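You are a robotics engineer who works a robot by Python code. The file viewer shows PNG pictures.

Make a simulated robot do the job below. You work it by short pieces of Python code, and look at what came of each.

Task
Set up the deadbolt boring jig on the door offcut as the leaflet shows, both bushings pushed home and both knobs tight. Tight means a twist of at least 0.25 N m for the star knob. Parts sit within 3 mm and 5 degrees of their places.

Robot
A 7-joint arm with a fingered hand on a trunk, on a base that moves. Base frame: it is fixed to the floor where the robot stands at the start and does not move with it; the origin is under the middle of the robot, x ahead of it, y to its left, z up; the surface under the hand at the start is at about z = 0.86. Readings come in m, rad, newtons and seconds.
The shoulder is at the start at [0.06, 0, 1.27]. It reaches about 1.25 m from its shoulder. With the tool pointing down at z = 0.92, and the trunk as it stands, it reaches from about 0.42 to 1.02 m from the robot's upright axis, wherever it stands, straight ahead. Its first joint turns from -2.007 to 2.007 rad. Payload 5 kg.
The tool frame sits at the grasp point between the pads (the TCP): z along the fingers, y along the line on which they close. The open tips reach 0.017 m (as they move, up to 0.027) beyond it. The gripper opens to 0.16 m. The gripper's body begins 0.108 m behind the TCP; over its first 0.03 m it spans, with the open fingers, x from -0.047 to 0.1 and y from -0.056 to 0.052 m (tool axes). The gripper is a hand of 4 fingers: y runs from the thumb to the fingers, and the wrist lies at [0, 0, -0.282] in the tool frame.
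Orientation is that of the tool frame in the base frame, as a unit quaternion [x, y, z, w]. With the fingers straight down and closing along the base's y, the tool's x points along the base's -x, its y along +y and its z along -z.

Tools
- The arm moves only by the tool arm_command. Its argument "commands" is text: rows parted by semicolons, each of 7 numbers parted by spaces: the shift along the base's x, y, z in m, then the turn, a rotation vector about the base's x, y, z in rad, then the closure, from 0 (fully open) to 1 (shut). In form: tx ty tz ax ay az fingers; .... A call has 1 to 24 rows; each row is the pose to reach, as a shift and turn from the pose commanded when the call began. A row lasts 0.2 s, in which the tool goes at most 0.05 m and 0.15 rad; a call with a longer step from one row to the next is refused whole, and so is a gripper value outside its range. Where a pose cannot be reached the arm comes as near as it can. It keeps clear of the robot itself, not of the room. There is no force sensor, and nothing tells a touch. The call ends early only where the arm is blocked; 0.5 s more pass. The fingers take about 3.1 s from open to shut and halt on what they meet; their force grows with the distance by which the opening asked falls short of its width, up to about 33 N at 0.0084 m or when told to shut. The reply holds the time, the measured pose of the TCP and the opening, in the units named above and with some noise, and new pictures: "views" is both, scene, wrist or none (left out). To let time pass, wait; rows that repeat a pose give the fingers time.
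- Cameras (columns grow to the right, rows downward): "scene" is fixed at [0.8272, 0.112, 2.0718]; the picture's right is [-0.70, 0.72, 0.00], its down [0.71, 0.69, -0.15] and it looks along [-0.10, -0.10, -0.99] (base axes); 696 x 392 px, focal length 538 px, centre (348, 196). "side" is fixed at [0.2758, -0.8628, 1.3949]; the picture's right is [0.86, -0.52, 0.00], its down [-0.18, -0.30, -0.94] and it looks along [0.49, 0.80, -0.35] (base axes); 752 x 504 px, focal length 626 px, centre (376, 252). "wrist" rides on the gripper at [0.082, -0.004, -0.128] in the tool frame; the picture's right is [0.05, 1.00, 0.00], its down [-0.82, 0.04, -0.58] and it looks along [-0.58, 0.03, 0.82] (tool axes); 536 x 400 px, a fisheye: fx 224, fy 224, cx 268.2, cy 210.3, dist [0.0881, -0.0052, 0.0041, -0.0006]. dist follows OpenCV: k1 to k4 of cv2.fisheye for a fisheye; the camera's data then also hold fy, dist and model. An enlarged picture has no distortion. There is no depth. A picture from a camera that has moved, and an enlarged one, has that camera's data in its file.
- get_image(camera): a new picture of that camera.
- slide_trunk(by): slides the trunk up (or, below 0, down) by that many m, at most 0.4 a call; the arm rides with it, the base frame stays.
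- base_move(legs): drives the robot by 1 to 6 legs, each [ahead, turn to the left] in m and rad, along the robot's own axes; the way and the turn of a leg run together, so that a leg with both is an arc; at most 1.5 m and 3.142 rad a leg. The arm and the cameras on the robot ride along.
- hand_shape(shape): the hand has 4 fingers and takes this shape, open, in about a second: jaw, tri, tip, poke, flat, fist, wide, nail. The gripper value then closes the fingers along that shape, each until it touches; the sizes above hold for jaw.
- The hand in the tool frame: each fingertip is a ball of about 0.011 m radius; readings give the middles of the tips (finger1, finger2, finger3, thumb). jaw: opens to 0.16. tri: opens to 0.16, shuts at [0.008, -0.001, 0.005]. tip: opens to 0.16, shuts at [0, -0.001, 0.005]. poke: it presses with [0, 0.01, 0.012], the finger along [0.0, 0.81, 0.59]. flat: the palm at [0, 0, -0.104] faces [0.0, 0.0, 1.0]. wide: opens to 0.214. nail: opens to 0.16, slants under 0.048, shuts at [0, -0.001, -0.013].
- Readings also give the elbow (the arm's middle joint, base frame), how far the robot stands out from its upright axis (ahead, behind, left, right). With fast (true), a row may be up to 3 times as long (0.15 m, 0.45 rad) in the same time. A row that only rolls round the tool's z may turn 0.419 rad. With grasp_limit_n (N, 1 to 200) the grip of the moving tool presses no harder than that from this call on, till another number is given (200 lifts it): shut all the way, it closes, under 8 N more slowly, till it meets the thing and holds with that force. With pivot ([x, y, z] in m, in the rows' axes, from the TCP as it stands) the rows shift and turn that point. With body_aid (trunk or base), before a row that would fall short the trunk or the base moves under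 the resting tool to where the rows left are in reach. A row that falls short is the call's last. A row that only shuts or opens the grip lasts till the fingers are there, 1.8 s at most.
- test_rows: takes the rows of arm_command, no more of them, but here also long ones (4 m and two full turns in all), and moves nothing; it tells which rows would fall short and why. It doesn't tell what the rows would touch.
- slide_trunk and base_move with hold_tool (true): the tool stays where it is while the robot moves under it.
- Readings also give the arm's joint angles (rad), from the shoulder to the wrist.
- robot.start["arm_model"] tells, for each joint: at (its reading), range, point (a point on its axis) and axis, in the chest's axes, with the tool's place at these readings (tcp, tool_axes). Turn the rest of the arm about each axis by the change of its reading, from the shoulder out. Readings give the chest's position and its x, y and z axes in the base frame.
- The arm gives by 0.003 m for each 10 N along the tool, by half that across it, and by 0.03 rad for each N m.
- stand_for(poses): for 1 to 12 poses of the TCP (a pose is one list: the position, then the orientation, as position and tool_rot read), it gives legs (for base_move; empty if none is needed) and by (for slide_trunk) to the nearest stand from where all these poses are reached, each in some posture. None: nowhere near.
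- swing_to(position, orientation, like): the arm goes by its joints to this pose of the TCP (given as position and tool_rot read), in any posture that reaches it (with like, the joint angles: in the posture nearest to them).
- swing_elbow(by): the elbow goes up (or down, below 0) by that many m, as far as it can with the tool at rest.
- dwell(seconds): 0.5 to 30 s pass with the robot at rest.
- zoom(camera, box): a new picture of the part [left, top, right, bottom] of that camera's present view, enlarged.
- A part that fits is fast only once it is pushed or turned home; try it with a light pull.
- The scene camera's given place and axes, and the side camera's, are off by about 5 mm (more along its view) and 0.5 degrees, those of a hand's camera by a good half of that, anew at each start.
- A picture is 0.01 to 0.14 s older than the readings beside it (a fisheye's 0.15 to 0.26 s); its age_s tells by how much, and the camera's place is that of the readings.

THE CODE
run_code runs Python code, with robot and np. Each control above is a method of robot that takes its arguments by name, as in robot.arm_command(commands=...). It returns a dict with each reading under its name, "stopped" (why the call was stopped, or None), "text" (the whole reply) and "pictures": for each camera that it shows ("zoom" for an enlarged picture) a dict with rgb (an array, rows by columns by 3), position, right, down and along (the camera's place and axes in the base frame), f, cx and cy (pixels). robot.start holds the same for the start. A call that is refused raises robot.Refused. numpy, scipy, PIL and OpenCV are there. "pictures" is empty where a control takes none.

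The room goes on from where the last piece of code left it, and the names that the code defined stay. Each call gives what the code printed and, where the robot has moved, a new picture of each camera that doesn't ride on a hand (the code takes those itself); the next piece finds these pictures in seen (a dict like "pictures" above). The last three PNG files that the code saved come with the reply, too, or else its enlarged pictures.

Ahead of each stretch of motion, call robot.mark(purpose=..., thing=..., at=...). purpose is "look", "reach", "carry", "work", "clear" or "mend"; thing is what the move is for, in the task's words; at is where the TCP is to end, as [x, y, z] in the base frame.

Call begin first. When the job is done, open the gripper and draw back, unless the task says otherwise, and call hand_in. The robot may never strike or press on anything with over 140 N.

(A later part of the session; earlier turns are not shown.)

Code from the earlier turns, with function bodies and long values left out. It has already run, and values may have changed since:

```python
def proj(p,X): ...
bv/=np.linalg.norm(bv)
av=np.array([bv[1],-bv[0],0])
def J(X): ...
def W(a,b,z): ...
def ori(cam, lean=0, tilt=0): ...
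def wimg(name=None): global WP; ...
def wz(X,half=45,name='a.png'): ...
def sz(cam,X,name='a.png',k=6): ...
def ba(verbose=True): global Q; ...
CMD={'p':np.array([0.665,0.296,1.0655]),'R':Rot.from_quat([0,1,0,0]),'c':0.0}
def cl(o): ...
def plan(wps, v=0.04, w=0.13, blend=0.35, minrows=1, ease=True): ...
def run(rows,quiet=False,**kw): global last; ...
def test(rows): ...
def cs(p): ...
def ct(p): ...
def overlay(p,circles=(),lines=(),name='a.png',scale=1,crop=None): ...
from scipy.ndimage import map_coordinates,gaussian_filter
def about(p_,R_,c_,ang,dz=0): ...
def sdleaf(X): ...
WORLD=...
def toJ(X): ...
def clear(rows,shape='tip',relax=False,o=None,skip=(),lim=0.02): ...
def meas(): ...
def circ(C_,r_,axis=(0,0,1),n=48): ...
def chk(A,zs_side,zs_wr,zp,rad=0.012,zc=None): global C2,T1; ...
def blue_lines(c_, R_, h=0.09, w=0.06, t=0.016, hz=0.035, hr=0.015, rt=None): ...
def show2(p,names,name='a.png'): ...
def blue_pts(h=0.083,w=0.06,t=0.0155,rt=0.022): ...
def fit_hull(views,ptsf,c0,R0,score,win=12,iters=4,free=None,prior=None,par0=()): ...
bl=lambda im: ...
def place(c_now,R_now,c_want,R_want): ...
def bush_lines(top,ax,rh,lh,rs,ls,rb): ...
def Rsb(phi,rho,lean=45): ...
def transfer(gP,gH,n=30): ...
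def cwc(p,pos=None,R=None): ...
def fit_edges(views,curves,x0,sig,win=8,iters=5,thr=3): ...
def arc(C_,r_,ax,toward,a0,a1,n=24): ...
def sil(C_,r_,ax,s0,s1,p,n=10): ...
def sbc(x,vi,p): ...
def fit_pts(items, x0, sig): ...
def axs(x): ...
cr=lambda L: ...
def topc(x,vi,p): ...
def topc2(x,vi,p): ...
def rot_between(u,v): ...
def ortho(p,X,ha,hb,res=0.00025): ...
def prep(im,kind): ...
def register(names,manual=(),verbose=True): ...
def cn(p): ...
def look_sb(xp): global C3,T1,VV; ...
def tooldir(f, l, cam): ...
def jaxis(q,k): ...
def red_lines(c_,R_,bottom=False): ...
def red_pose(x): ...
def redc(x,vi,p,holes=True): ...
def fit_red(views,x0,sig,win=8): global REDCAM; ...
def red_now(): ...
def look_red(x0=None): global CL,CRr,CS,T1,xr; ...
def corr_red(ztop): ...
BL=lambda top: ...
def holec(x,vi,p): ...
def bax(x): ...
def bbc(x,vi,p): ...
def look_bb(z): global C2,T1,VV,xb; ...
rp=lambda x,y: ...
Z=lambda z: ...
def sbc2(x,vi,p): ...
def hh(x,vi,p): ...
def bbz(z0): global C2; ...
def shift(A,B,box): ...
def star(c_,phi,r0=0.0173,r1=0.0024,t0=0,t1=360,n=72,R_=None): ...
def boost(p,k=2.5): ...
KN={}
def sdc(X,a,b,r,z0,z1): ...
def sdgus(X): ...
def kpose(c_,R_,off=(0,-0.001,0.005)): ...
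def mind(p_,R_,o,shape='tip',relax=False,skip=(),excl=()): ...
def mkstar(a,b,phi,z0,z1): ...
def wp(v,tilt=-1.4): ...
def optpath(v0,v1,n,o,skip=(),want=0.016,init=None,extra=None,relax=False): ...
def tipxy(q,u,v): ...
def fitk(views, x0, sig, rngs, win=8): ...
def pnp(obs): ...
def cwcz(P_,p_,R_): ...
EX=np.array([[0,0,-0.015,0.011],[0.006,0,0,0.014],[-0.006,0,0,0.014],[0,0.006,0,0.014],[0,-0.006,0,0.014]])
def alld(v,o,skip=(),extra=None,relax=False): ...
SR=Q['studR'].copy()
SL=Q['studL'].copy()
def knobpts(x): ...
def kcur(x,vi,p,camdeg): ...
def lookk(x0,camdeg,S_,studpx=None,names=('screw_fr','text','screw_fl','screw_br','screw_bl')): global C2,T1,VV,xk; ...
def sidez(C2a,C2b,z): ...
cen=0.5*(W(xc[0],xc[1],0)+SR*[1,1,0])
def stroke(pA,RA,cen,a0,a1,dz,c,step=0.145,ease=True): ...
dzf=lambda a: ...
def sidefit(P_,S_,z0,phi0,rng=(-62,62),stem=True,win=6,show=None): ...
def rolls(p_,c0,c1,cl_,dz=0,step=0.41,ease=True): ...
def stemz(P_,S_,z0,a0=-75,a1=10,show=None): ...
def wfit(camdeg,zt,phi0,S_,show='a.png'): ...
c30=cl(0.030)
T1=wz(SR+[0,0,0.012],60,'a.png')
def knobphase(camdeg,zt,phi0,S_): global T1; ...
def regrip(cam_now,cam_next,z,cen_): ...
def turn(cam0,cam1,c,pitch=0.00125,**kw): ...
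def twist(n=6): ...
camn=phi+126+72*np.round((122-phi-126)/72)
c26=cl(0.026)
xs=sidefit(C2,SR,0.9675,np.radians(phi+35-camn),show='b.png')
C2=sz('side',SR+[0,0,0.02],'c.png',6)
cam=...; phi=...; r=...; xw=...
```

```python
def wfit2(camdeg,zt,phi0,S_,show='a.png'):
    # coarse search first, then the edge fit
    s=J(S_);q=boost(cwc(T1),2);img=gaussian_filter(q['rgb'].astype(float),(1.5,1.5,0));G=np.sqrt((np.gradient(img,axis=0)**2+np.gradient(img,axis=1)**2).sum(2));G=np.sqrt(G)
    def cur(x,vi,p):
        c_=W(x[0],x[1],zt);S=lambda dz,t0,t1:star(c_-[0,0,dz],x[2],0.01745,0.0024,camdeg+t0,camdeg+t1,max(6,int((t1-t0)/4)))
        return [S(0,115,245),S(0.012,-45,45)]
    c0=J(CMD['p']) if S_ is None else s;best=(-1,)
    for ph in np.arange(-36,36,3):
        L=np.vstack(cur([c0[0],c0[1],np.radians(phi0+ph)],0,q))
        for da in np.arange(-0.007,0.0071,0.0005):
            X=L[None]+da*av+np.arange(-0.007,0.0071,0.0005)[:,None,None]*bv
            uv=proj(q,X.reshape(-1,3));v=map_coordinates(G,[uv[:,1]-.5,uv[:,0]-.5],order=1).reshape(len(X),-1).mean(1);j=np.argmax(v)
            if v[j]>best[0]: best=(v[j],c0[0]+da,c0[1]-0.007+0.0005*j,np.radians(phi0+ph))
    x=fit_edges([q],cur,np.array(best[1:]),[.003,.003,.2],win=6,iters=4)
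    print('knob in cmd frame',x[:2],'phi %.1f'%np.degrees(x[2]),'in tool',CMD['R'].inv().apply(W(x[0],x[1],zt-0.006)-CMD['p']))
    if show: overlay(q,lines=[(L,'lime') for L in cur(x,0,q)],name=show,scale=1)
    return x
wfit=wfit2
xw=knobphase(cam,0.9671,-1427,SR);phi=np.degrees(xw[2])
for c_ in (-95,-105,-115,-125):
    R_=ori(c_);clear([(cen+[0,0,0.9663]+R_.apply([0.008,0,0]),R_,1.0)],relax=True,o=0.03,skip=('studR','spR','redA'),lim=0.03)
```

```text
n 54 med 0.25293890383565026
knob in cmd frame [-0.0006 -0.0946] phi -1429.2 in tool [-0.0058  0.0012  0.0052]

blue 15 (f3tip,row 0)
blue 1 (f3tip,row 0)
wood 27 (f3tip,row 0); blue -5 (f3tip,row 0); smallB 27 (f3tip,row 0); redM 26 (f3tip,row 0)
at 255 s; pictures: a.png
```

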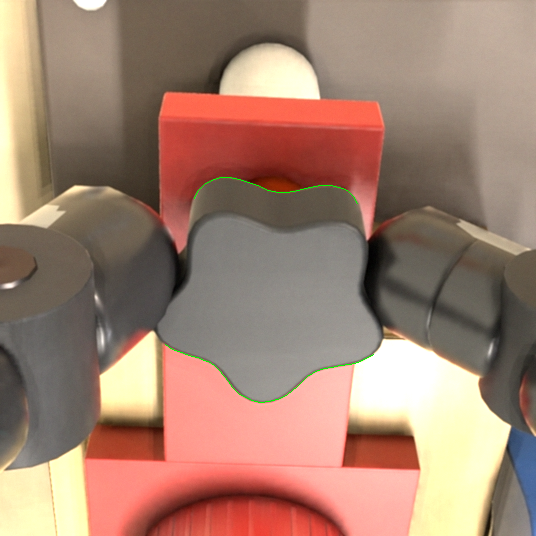

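```python
Rv=ori(phi+126+1440-18-36*0 if False else -95);print((phi+126+95+36)%72-36)
pv=cen+[0,0,0.9663]+Rv.apply([0.0075,0,0])
robot.mark(purpose='work',thing='star knob',at=list(pv))
r=run([(pv,Rv,1.0),(pv,Rv,1.0)],grasp_limit_n=33)
xw=knobphase(-95,0.9671,phi,SR);phi=np.degrees(xw[2]);print(r['fingertips'])
for a in (-6,-12):
    p_,R_=about(pv,Rv,cen,np.radians(a))
    r=run([(p_,R_,1.0),(p_,R_,1.0)]);ph0=phi
    xw=knobphase(-95+a,0.9671,phi-4,SR);phi=np.degrees(xw[2]);print('knob moved %.1f'%(ph0-phi),r['fingertips'])
```

```text
15.845951645099376
t 255.7 rows 2 cmdJ [-0.0006 -0.1079  0.9663] err mm [-1.   2.9 -1.8] mrad [-6.1  5.2  4.2] open 0.0316 q [-0.342, 0.796, -0.766, 1.553, 0.604, 1.047, 2.407] stopped None
n 54 med 0.3789843306436853
knob in cmd frame [-0.0009 -0.0997] phi -1424.9 in tool [-0.0082  0.001   0.0052]
[[0.031, 0.095, 0.0044], [-0.0003, 0.0236, 0.0048], [-0.0296, 0.0949, 0.003], [0.0, -0.0254, 0.003]]
t 256.3 rows 2 cmdJ [-0.0014 -0.1078  0.9663] err mm [-0.8  2.8 -1.2] mrad [1.3 7.1 9.8] open 0.0307 q [-0.353, 0.803, -0.785, 1.553, 0.623, 1.054, 2.492] stopped None
n 54 med 0.4893782035324937
knob in cmd frame [-0.0007 -0.099 ] phi -1428.9 in tool [-0.0087  0.001   0.0052]
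knob moved 4.0 [[0.031, 0.095, 0.0044], [-0.0003, 0.0236, 0.0048], [-0.0296, 0.0949, 0.003], [0.0, -0.0254, 0.003]]
t 256.9 rows 2 cmdJ [-0.0021 -0.1076  0.9663] err mm [-1.   2.7 -1. ] mrad [-2.6  5.7 12.7] open 0.0306 q [-0.363, 0.812, -0.806, 1.555, 0.641, 1.063, 2.581] stopped None
n 54 med 0.263302794226434
knob in cmd frame [-0.0004 -0.0987] phi -1433.6 in tool [-0.009   0.001   0.0052]
knob moved 4.6 [[0.031, 0.095, 0.0044], [-0.0003, 0.0236, 0.0048], [-0.0296, 0.0949, 0.003], [0.0, -0.0254, 0.003]]
at 257 s; pictures: scene, side, a.png
```

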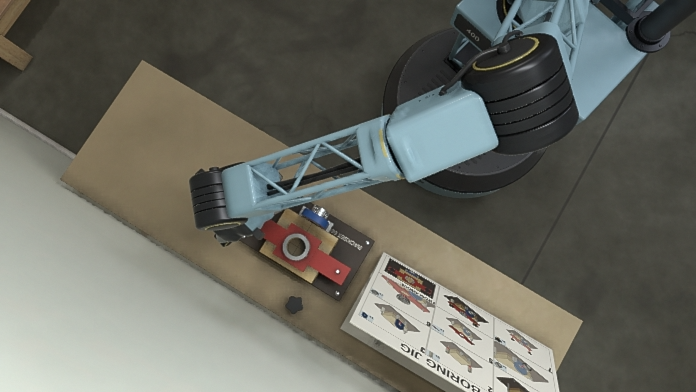

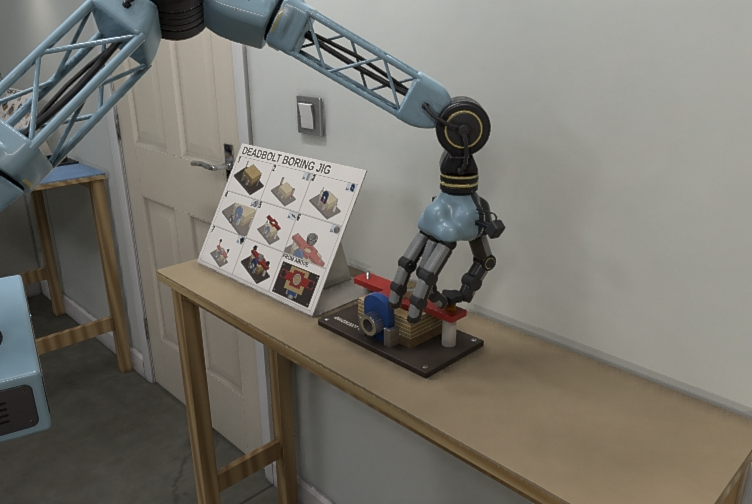

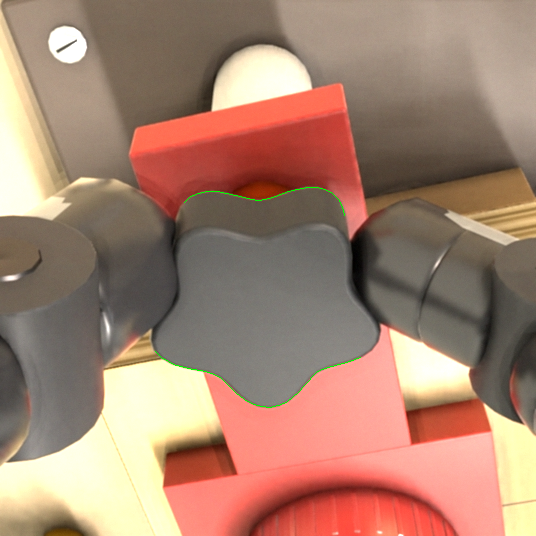

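```python
for a in (-18,-24):
    p_,R_=about(pv,Rv,cen,np.radians(a))
    r=run([(p_,R_,1.0),(p_,R_,1.0)]);ph0=phi
    xw=knobphase(-95+a,0.9671,phi-4,SR);phi=np.degrees(xw[2]);tw=twist(1);print('knob moved %.1f'%(ph0-phi),r['fingertips'])
    if tw>20 or ph0-phi<1.5: break
C2=sz('side',SR+[-0.03,0.02,0.02],'c.png',5)
```

```text
t 257.5 rows 2 cmdJ [-0.0029 -0.1073  0.9663] err mm [-1.9  2.  -0.6] mrad [-1.1  4.3 12.6] open 0.0303 q [-0.374, 0.819, -0.827, 1.557, 0.661, 1.07, 2.672] stopped None
n 54 med 0.3690020779844924
knob in cmd frame [-0.     -0.0984] phi -1438.9 in tool [-0.0093  0.0009  0.0052]
twist mrad [10.4] mean 10.4
knob moved 5.3 [[0.031, 0.095, 0.0044], [-0.0003, 0.0236, 0.0048], [-0.0296, 0.0949, 0.003], [0.0, -0.0254, 0.003]]
t 258.0 rows 2 cmdJ [-0.0036 -0.107   0.9663] err mm [-1.1  0.2 -0.4] mrad [-3.6  4.8 14.9] open 0.0305 q [-0.389, 0.827, -0.85, 1.56, 0.677, 1.073, 2.761] stopped None
n 54 med 0.48792279600917493
knob in cmd frame [ 0.0004 -0.0978] phi -1442.6 in tool [-0.01    0.001   0.0052]
twist mrad [15.9] mean 15.9
knob moved 3.7 [[0.031, 0.095, 0.0044], [-0.0003, 0.0236, 0.0048], [-0.0296, 0.0949, 0.003], [0.0, -0.0254, 0.003]]
at 258 s; pictures: scene, side, a.png, c.png
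```

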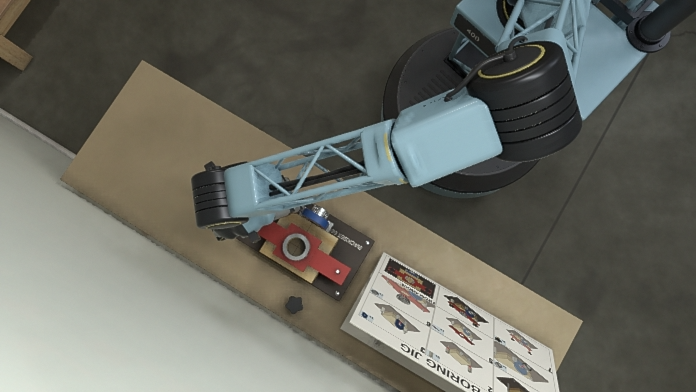

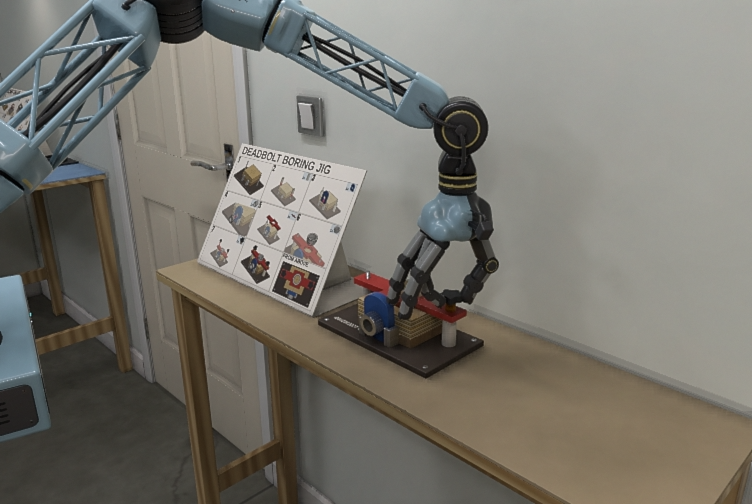

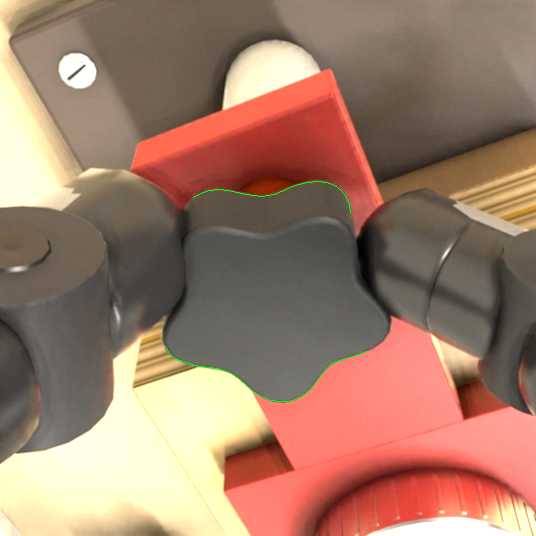

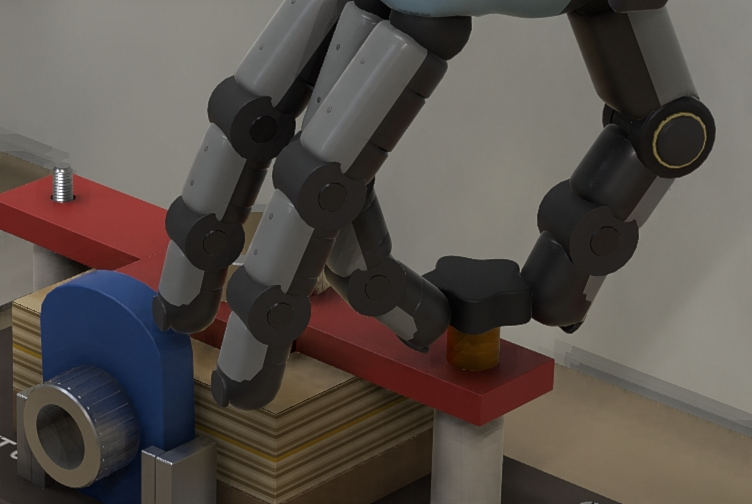

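```python
xs0=sidefit(C2,SR,0.9671,np.radians(phi),rng=(-50,50),show=None)
robot.mark(purpose='clear',thing='star knob',at=list(CMD['p']))
r=run([(CMD['p'],CMD['R'],cl(0.046))]);twist(1);ph0=phi
xw=knobphase(-119,0.9671,phi,SR);phi=np.degrees(xw[2]);print('knob moved %.1f'%(ph0-phi),r['fingertips'])
C2=sz('side',SR+[0,0,0.02],'c.png',6)
xs=sidefit(C2,SR,0.9671,np.radians(phi),rng=(-50,50),show='b.png')
```

```text
n 60 med 0.2462279408161742
top z 0.9670 phi -1441.2 lat -0.07 mm
t 259.7 rows 1 cmdJ [-0.0036 -0.107   0.9663] err mm [ 0.4  0.7 -0. ] mrad [-1.2  1.6 -0.8] open 0.0458 q [-0.389, 0.829, -0.853, 1.56, 0.681, 1.073, 2.775] stopped None
twist mrad [2.7] mean 2.7
n 54 med 0.505018431375296
knob in cmd frame [-0.0004 -0.0977] phi -1440.7 in tool [-0.0097  0.0018  0.0052]
knob moved -2.0 [[0.0301, 0.1164, -0.0074], [-0.0004, 0.0342, 0.0051], [-0.0296, 0.1242, -0.0142], [0.0001, -0.0343, 0.0044]]
n 60 med 0.23346905491670006
top z 0.9672 phi -1441.2 lat -0.01 mm
at 260 s; pictures: scene, side, a.png, c.png, b.png
```

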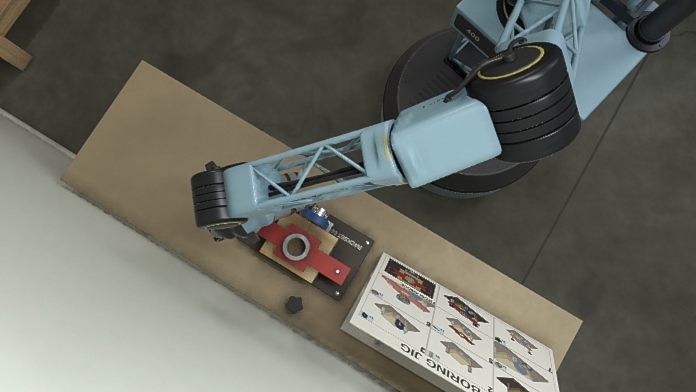

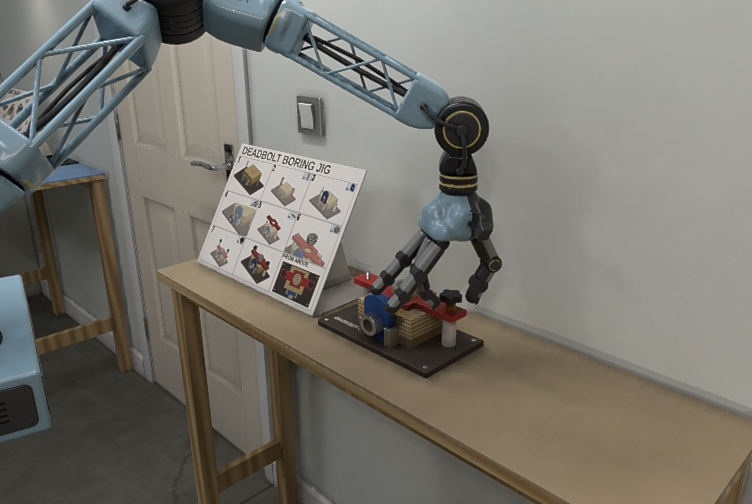

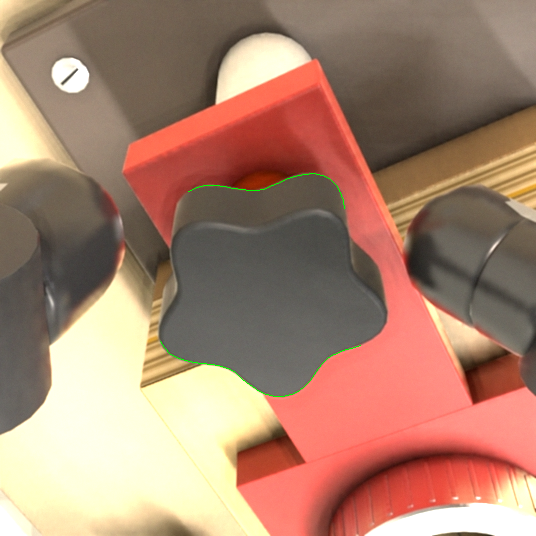

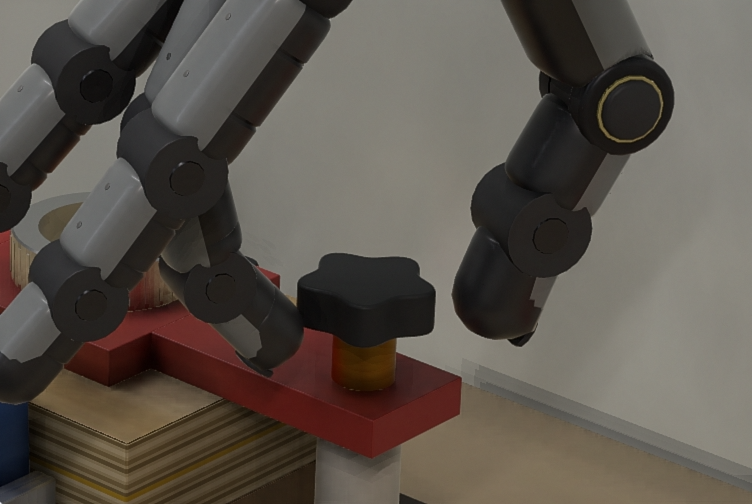

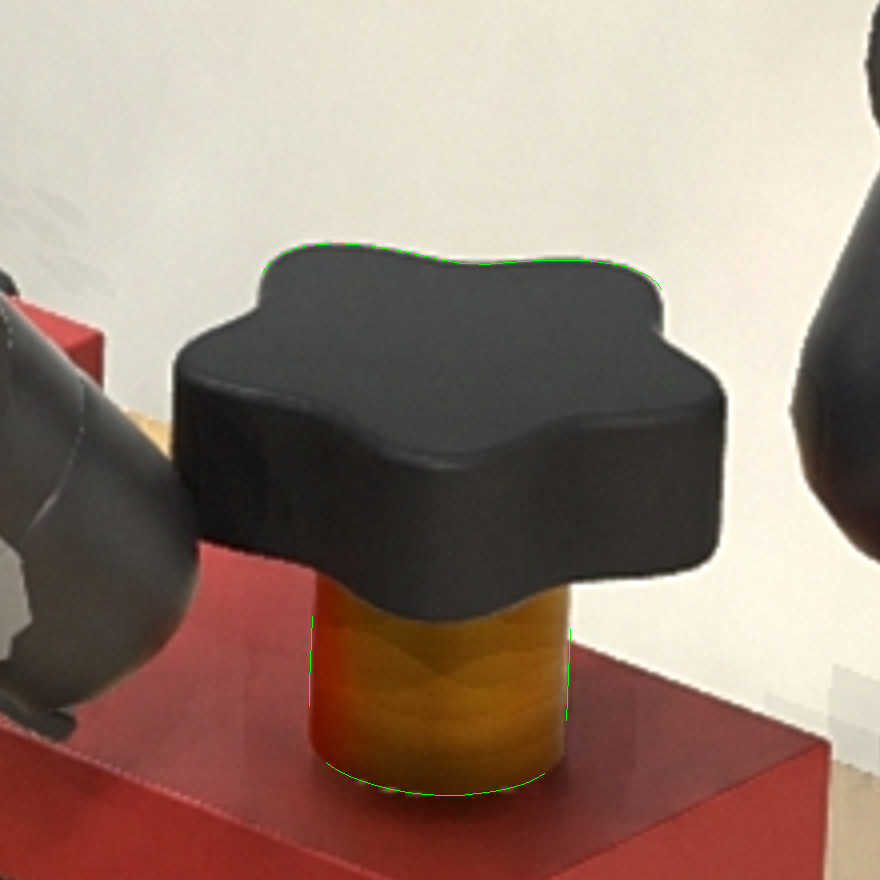

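```python
WORLD['knobR']=lambda X:sdc(X,0,-0.1,0.02,0.937,0.9675)
x=KN['k1']
for dz in (0,0.022):
    p_,R_=wp([x[0],x[1],0.884+dz,184.8,12.5]);clear([(p_,R_,cl(0.046))],lim=0.025);clear([(p_,R_,cl(0.036))],relax=True,lim=0.025)
v1=[x[0]-0.001,x[1]+0.002,0.908,184.8,12.5];v0=[0.0,-0.06,0.995,150,0]
V=optpath(v0,v1,2,0.046,skip=('knob1',),want=0.02);print(V)
p0=CMD['p'].copy();c46=cl(0.046)
rows=[(p0+[0,0,0.012],ori(-119),c46),(p0+[0,0,0.026],ori(-112),c46)]
pe=wp(v0,0)[0];pe=W(v0[0],v0[1],v0[2]+0.005)
rr=rolls(p0,-112,150,c46);n=len(rr)
for i,(p_,R_,c_) in enumerate(rr):
    s=(i+1)/n;rows.append(((p0+[0,0,0.032])*(1-s*s)+pe*s*s,R_,c_))
sav=dict(CMD);CMD['p'],CMD['R'],CMD['c']=rows[-1]
rows2=plan([wp(v)+(c46,) for v in list(V)+[v1]],v=0.035,w=0.12)
CMD.update(sav)
print(len(rows),len(rows2));clear(rows+rows2,o=0.046,lim=0.025);test(rows+rows2)
```

```text
wall 13 (block,row 0); table 12 (thumbtip,row 0); knob1 4 (f2tip,row 0)
wall 13 (block,row 0); table 10 (f1tip,row 0); base 15 (f1tip,row 0); knob1 -1 (f2tip,row 0); lfoot 11 (f1tip,row 0)
wall 13 (block,row 0); knob1 11 (f2tip,row 0)
wall 13 (block,row 0); knob1 8 (f2tip,row 0)
[[  0.0359  -0.0186   1.0013 161.3321   4.1669]
 [  0.072    0.0201   0.9622 173.0087   8.3335]]
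15 7
wall 14 (block,row 22); studR 21 (f2tip,row 0); knob1 12 (thumbtip,row 22); blue 21 (f3tip,row 0); redA 14 (thumbtip,row 0); knobR 4 (f2tip,row 0)
every row is in reach
fingertips at the last pose, as now bent (base frame): [[0.885, 0.174, 0.916], [0.942, 0.106, 0.907], [0.938, 0.199, 0.935], [0.964, 0.04, 0.908]]
at 260 s; pictures: scene, side
```

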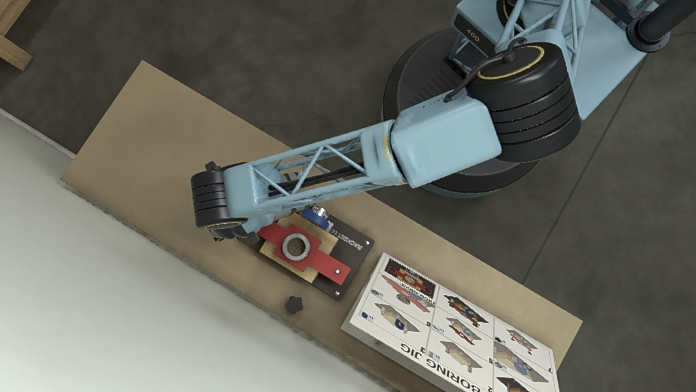

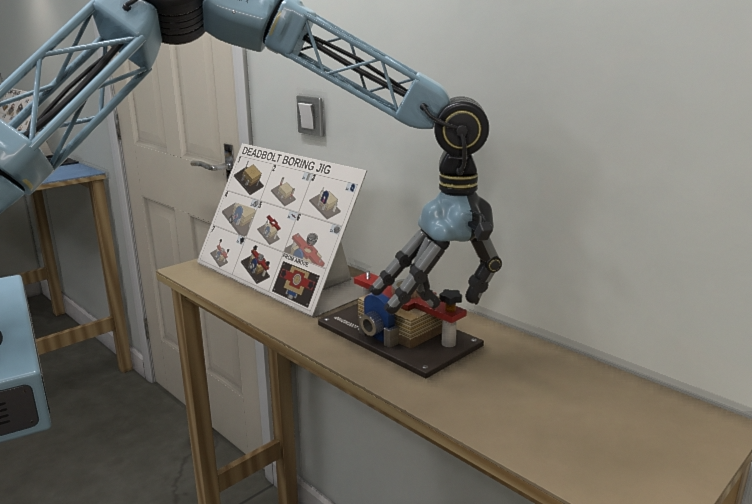

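```python
robot.mark(purpose='reach',thing='star knob',at=list(wp([x[0],x[1],0.884,184.8,12.5])[0]))
try:
    r=run(rows+rows2+[rows2[-1]],grasp_limit_n=10)
except robot.Refused as e:
    print('refused',e)
    rows=[(p0+[0,0,0.014],ori(-119),c46),(p0+[0,0,0.032],ori(-112),c46)]+rolls(p0+[0,0,0.032],-112,125,c46)
    sav=dict(CMD);CMD['p'],CMD['R'],CMD['c']=rows[-1]
    rows2=plan([(pe,ori(148),c46)]+[wp(v)+(c46,) for v in list(V)+[v1]],v=0.035,w=0.13)
    CMD.update(sav);clear(rows+rows2,o=0.046,lim=0.025)
    r=run(rows+rows2+[rows2[-1]],grasp_limit_n=10)
print(r['fingertips'])
wimg('w.png');T1=wz(W(x[0],x[1],0.888),60,'b.png')
xw=wfit2(184.8,0.8895,94.8,W(x[0],x[1],0))
```

```text
refused row 3 steps farther than a row can; nothing moved
wall 14 (block,row 23); studR 21 (f2tip,row 0); knob1 12 (thumbtip,row 23); blue 21 (f3tip,row 0); redA 14 (thumbtip,row 0); knobR 4 (f2tip,row 0)
t 265.2 rows 24 cmdJ [0.1069 0.0586 0.9129] err mm [ 0.6 -0.7  0.4] mrad [-2.3  1.  -2.7] open 0.0458 q [0.173, 0.759, 0.351, 1.567, -0.272, 0.653, -1.623] stopped None
[[0.0293, 0.124, -0.015], [-0.0004, 0.0342, 0.0051], [-0.0301, 0.1231, -0.013], [0.0001, -0.0343, 0.0044]]
n 54 med 0.2445281232032356
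knob in cmd frame [0.1099 0.0568] phi 94.7 in tool [ 0.0036 -0.0028  0.0293]
at 265 s; pictures: scene, side, w.png, b.png, a.png
```

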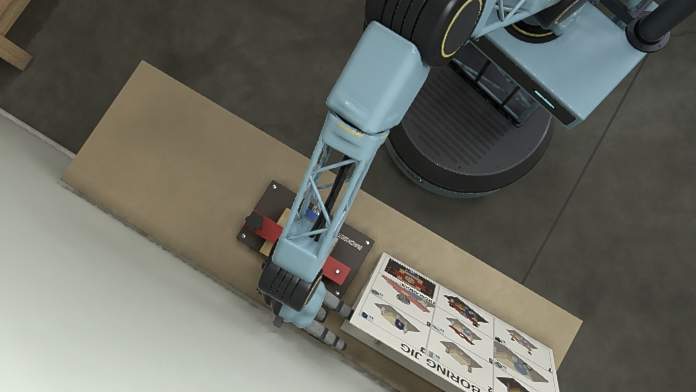

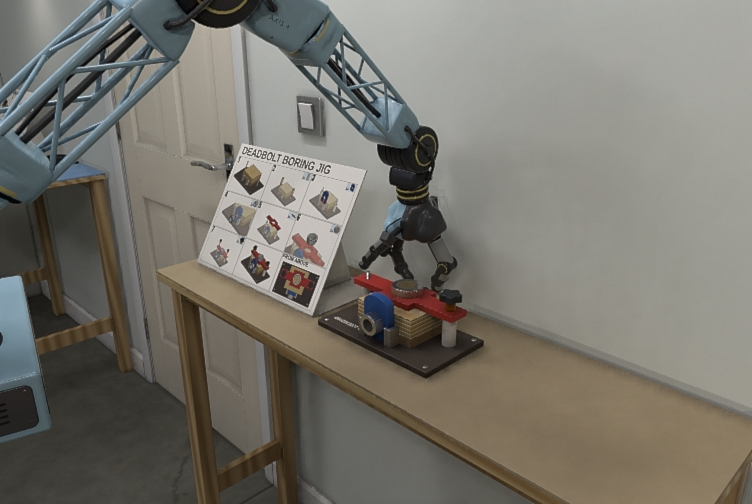

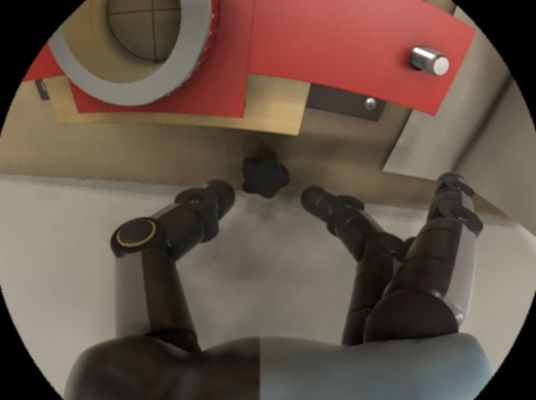

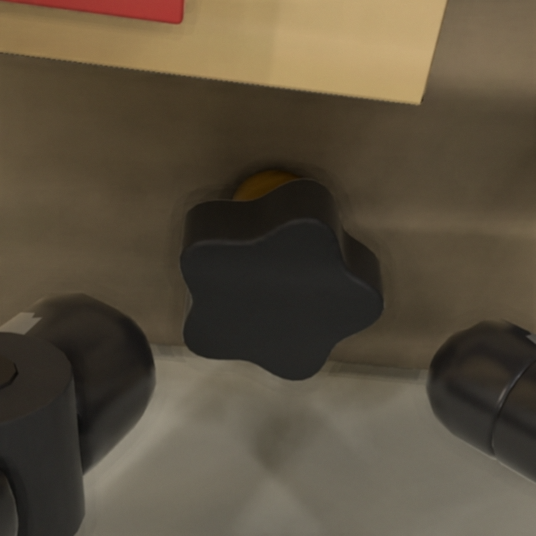

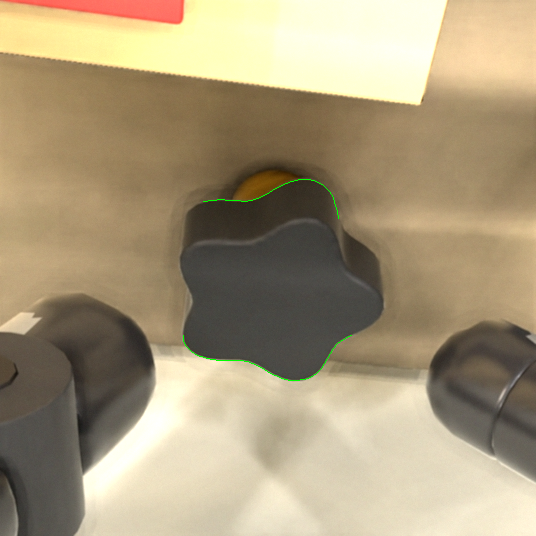

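```python
Rk=ori(184.7,12.5,-1.4);kc=W(0.1097,0.0566,0.8835);pk=kpose(kc,Rk,(-0.001,-0.002,0.005))
robot.mark(purpose='reach',thing='star knob',at=list(pk))
r=run([(pk+[0,0,0.019],Rk,c46),(pk+[0,0,0.011],Rk,c46),(pk+[0,0,0.004],Rk,c46),(pk,Rk,c46),(pk,Rk,c46)])
wimg();T1=wz(kc,60,'b.png');xw=wfit2(184.7,0.8895,94.8,kc)
xk,cur=fitk([cwc(T1)],[xw[0],xw[1],0.8895,xw[2],0,0],[.004,.004,.002,.1,.001,.001],[[(0,-60,60),(-0.012,140,230)]],win=6);print(xk)
```

```text
t 266.6 rows 5 cmdJ [0.1075 0.0583 0.8882] err mm [ 0.8  0.9 -1.2] mrad [-2.3  1.  -0.9] open 0.0458 q [0.164, 0.792, 0.34, 1.569, -0.284, 0.618, -1.614] stopped None
n 54 med 0.24914255186475764
knob in cmd frame [0.1102 0.0563] phi 94.9 in tool [-0.0015 -0.0024  0.0051]
n 52 med 0.23056008027934688
[0.11   0.0563 0.8897 1.6537 0.     0.    ]
at 267 s; pictures: scene, side, b.png, a.png
```

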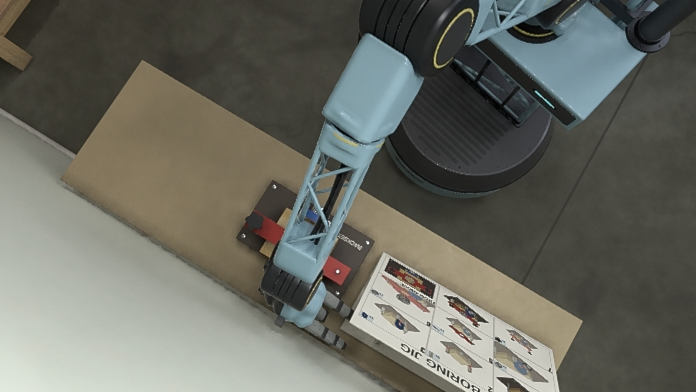

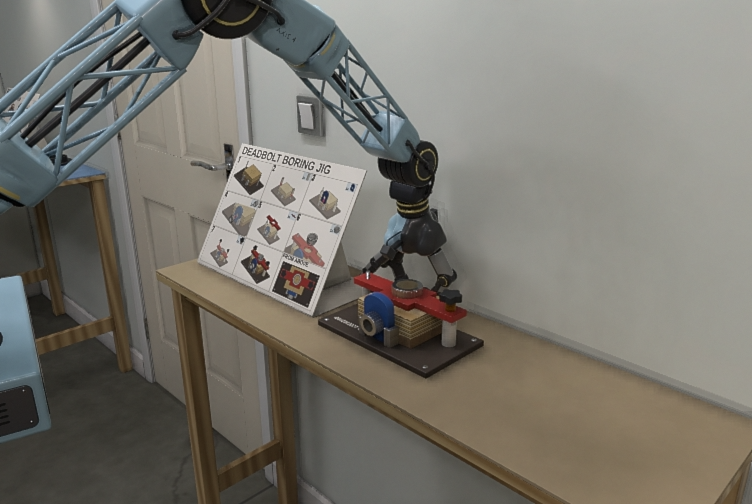

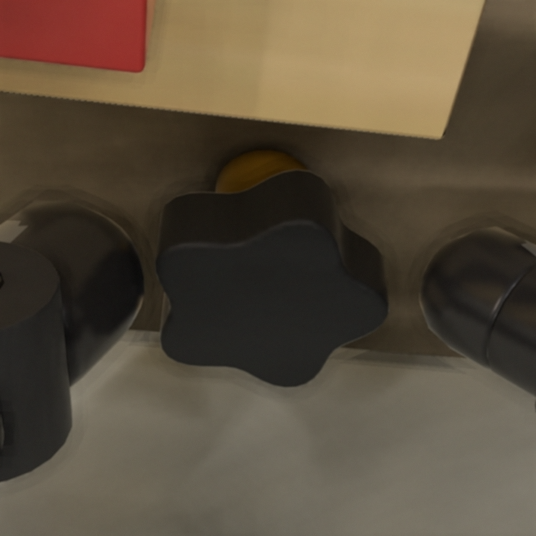

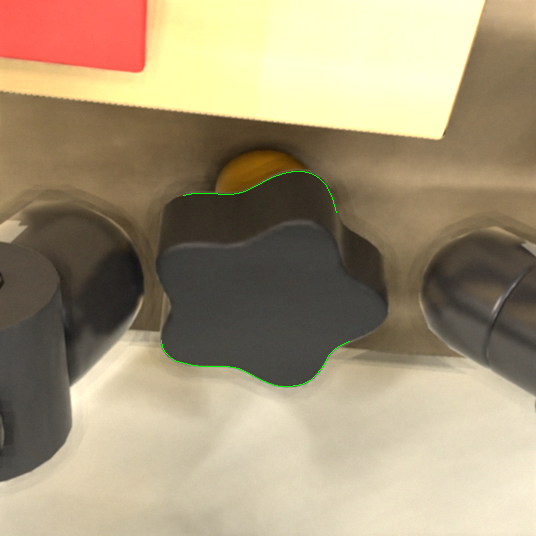

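```python
r=run([(pk,Rk,c30)],grasp_limit_n=10);print(r['fingertips'])
wimg();T1=wz(kc,60,'b.png');xw=wfit2(184.7,0.8895,94.8,kc)
KN1=WORLD.pop('knob1')
for cam in (205,215,225,240,255,270,285,300,315):
    p_,R_=wp([0,0.1,0.966,cam,12.5]);m=[mind(p_,R_,0.035,relax=rl,skip=('studL','redA','spL')) for rl in (True,False)]
    print(cam,[(round(a*1000),b,c) for a,b,c in m])
v0=[0.1091,0.0559,0.897,184.7,12.5];v1=[0,0.1,0.988,275,12.5]
V=optpath(v0,v1,4,0.035,skip=('table',),init=[[0.105,0.045,0.95,190,13],[0.07,0.02,0.995,210,13],[0.02,0.02,1.0,235,13],[0,0.06,0.995,260,13]],extra=EX,relax='both',want=0.018);print(V)
off=pk-wp([0.1091,0.0559,0.8842,184.7,12.5])[0];print(off)
wps=[(wp(v0)[0]+off,Rk,c30)]+[(wp(v)[0]+off*s_,wp(v)[1],c30) for v,s_ in zip(list(V)+[v1],(1,1,1,1,0))]
wps[-1]=(kpose(W(0,0.1,0.988),wp(v1)[1],(-0.0015,-0.002,0.005)),wp(v1)[1],c30)
rows=plan(wps,v=0.035,w=0.115);print(len(rows));clear(rows,relax=True,o=0.035,lim=0.02);clear(rows,relax=False,o=0.035,lim=0.02)
K=np.array([J(p_+R_.apply([0,0,0.005])) for p_,R_,c_ in rows])
print({k:round(min((f_(k_+EX[:,:3])-EX[:,3]).min() for k_ in K[1:])*1000) for k,f_ in WORLD.items()});test(rows)
```

```text
t 267.9 rows 1 cmdJ [0.1075 0.0583 0.8882] err mm [ 0.6  1.  -1.2] mrad [-3.7 -1.2 -3.2] open 0.0354 q [0.164, 0.792, 0.34, 1.569, -0.284, 0.618, -1.614] stopped None
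[[0.0301, 0.1118, -0.0048], [-0.0003, 0.0261, 0.0048], [-0.0298, 0.1105, -0.0043], [0.0, -0.0285, 0.0026]]
n 37 med 0.2216075314128915
knob in cmd frame [0.1115 0.0579] phi 95.7 in tool [-0.0029 -0.0009  0.0054]
205 [(-12, 'leaflet', 'f3tip'), (6, 'leaflet', 'f3tip')]
215 [(-4, 'leaflet', 'f3tip'), (23, 'leaflet', 'f2')]
225 [(10, 'leaflet', 'f3tip'), (30, 'leaflet', 'f2tip')]
240 [(28, 'leaflet', 'f3tip'), (34, 'wood', 'thumbtip')]
255 [(37, 'wood', 'thumbtip'), (37, 'wood', 'thumbtip')]
270 [(32, 'blue', 'f1tip'), (42, 'leaflet', 'block')]
285 [(8, 'blue', 'f1tip'), (31, 'blue', 'f1tip')]
300 [(-4, 'blue', 'f1tip'), (18, 'blue', 'f1tip')]
315 [(4, 'blue', 'f1tip'), (16, 'blue', 'f1tip')]
[[  0.1057   0.0405   0.958  198.2182  18.8536]
 [  0.0925   0.0316   0.9915 221.091   20.1671]
 [  0.0669   0.0431   1.0039 241.9405  18.7851]
 [  0.0357   0.0681   1.004  259.0873  15.894 ]]
[-0.0008  0.0015 -0.0009]
16
wall 13 (block,row 0); table 9 (f1tip,row 0); base 16 (f1tip,row 0); studL 16 (f1tip,row 6); redA 16 (f1tip,row 4); lfoot 10 (f1tip,row 0)
wall 13 (block,row 0); leaflet 14 (f3tip,row 7); table 11 (thumbtip,row 0)
{'wall': 32, 'leaflet': 46, 'table': 40, 'base': 56, 'wood': 37, 'guideR': 140, 'guideL': 97, 'studR': 144, 'studL': 11, 'spR': 146, 'spL': 37, 'blue': 77, 'smallB': 107, 'redA': 25, 'redM': 45, 'gusset': 127, 'lfoot': 109, 'bigB': 49, 'knobR': 124}
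every row is in reach
fingertips at the last pose, as now bent (base frame): [[0.741, 0.021, 0.993], [0.812, 0.078, 0.988], [0.723, 0.077, 1.005], [0.864, 0.095, 0.988]]
at 268 s; pictures: scene, side, b.png, a.png
```

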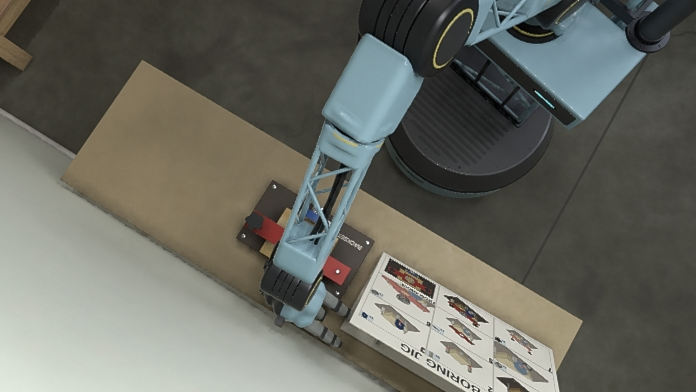

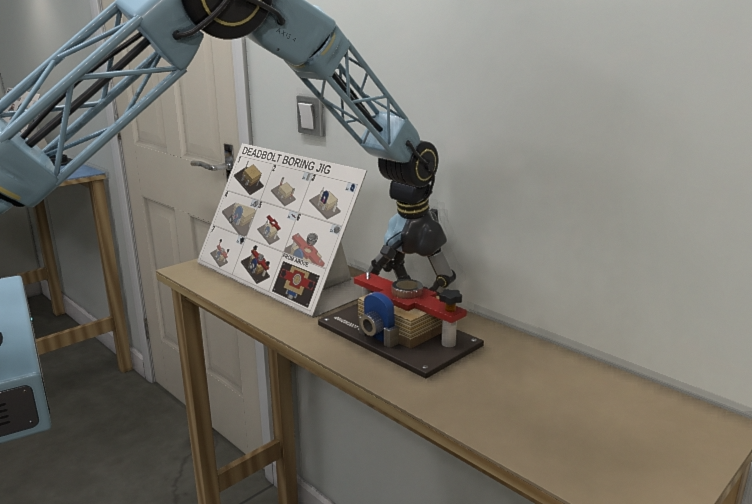

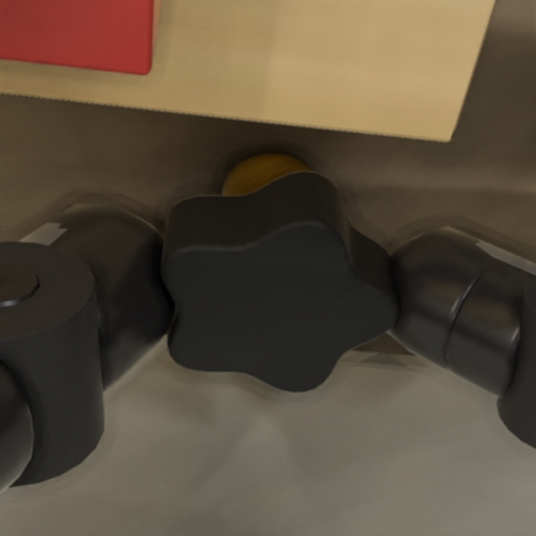

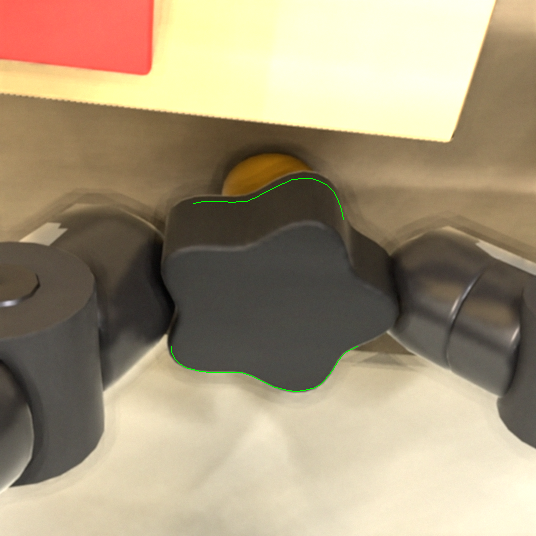

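```python
robot.mark(purpose='carry',thing='star knob',at=list(rows[-1][0]))
r=run(rows+[rows[-1]]);print(r['fingertips'])
wimg('w.png');T1=wz(SL+[0,0,0.02],60,'a.png');C2=sz('side',SL+[0,0,0.022],'c.png',6)
```

```text
t 271.6 rows 17 cmdJ [-0.0016  0.0973  0.9926] err mm [ 0.9 -0.4 -1.3] mrad [ 1.4 -1.7 -1.7] open 0.0354 q [0.649, 0.878, 1.089, 1.637, -0.599, 1.121, -2.911] stopped None
[[0.0298, 0.0941, 0.0048], [-0.0003, 0.0261, 0.0048], [-0.0309, 0.1006, 0.0024], [0.0, -0.0285, 0.0026]]
at 272 s; pictures: scene, side, w.png, a.png, c.png
```

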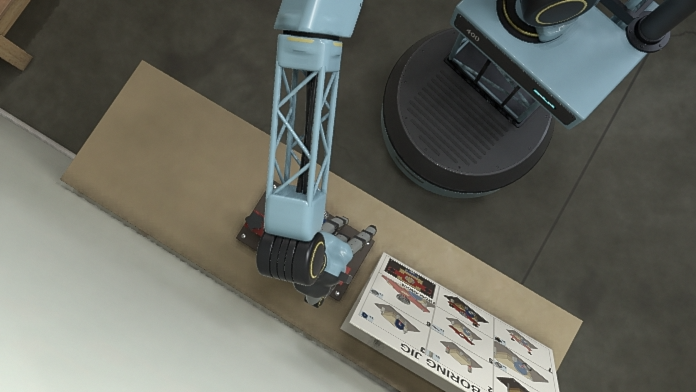

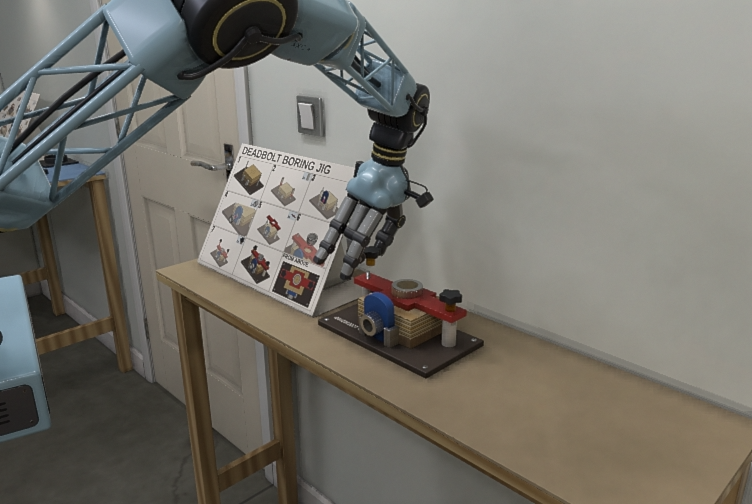

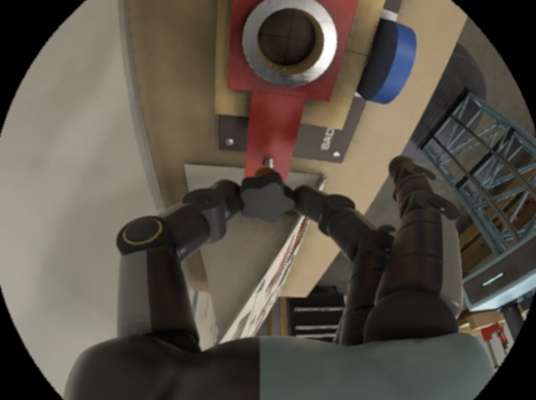

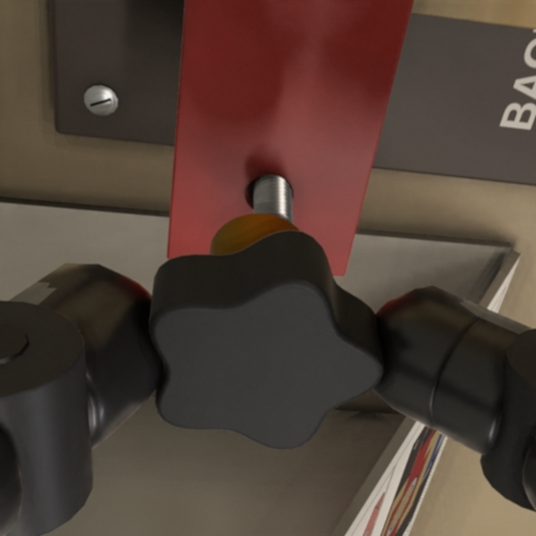

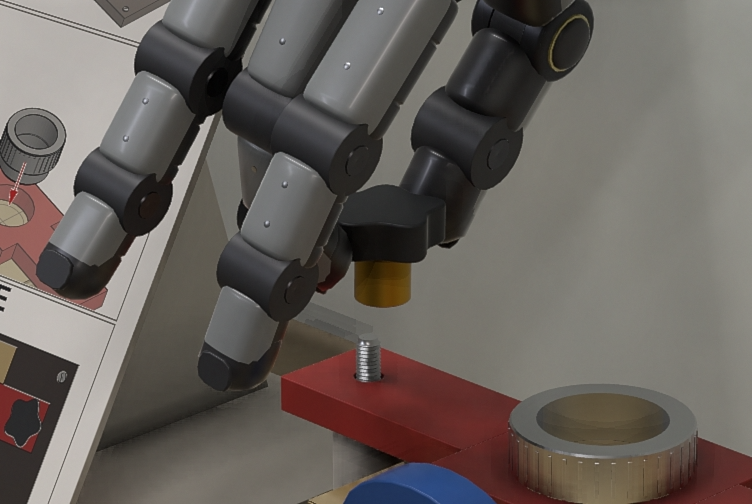

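```python
def jointfit(x0,camdeg,S_,scr=None,studz=(0.009,0.013),side_head=(150,260),win=10,use_stud=True):
    # x: knob a,b,ztop,phi,tilts ; wrist camera shift (3)
    global xk,xj
    qs=boost(cs(C2),1.8);qw=boost(cwc(T1),2);dn=np.array([0,0,-1.])
    def cur(x,vi,p):
        c_,R_,ax=knobpts(x)
        if vi==0:
            sh=x[6:9];L=kcur(x,0,p,camdeg)
            if use_stud: L+=sil(S_,0.004,dn,studz[0],studz[1],p,4)
            L+=[np.array([W(s_*0.018+PL[0],b_,0.9371) for b_ in np.sign(J(S_)[1])*np.linspace(0.07,0.1,8)]) for s_ in (-1,1)]
            if scr is not None: L+=[circ(scr,0.00465,n=16)]
            return [l-sh for l in L]
        az=np.degrees(np.arctan2((S_-p['position'])@bv,(S_-p['position'])@av))
        return [arc(c_+ax*0.0302,0.0088,ax,p['position']-c_,-65,65,16)]+sil(c_,0.009,ax,0.022,0.028,p,6)+[star(c_+ax*0.012,x[3],0.01745,0.0024,az+side_head[0],az+side_head[1],24,R_)]
    xj=fit_edges([qw,qs],cur,np.r_[x0[:6],x0[6:9] if len(x0)>6 else [0,0,0]],[.004,.004,.003,.1,.05,.05,.003,.003,.003],win=win,iters=6);xk=xj[:6]
    c_,R_,ax=knobpts(xj)
    print('top',xk[:3],'phi/tilts',np.degrees(xk[3:]),'stem-stud',(J(c_+ax*0.0302)-J(S_))*1000,'cam shift',np.array([xj[6:]@av,xj[6:]@bv,xj[8]])*1000)
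    overlay(qw,lines=[(L,'lime') for L in cur(xj,0,qw)],name='a.png',scale=2)
    u,v=proj(qs,S_)[0];overlay(qs,lines=[(L,'lime') for L in cur(xj,1,qs)]+[(circ(S_,0.003),'cyan')],name='b.png',scale=5,crop=(int(u-90),int(v-160),int(u+110),int(v+60)))
PL=[0.0002]
print(proj(cwc(T1),Q['screw_bl']),proj(cwc(T1),SL-[0,0,0.0137]))
jointfit([0.001,0.096,0.993,np.radians(185.5),0,0],275,SL,scr=Q['screw_bl'],win=14)
```

```text
[[82.1976 82.5879]] [[252.9892 169.5657]]
n 125 med 0.2674976227956005
top [0.0028 0.0959 0.9951] phi/tilts [187.9793   0.6105   0.1106] stem-stud [ 2.739  -3.8519 14.2016] cam shift [ 1.9224  4.0688 -6.4533]
at 272 s; pictures: a.png, b.png
```

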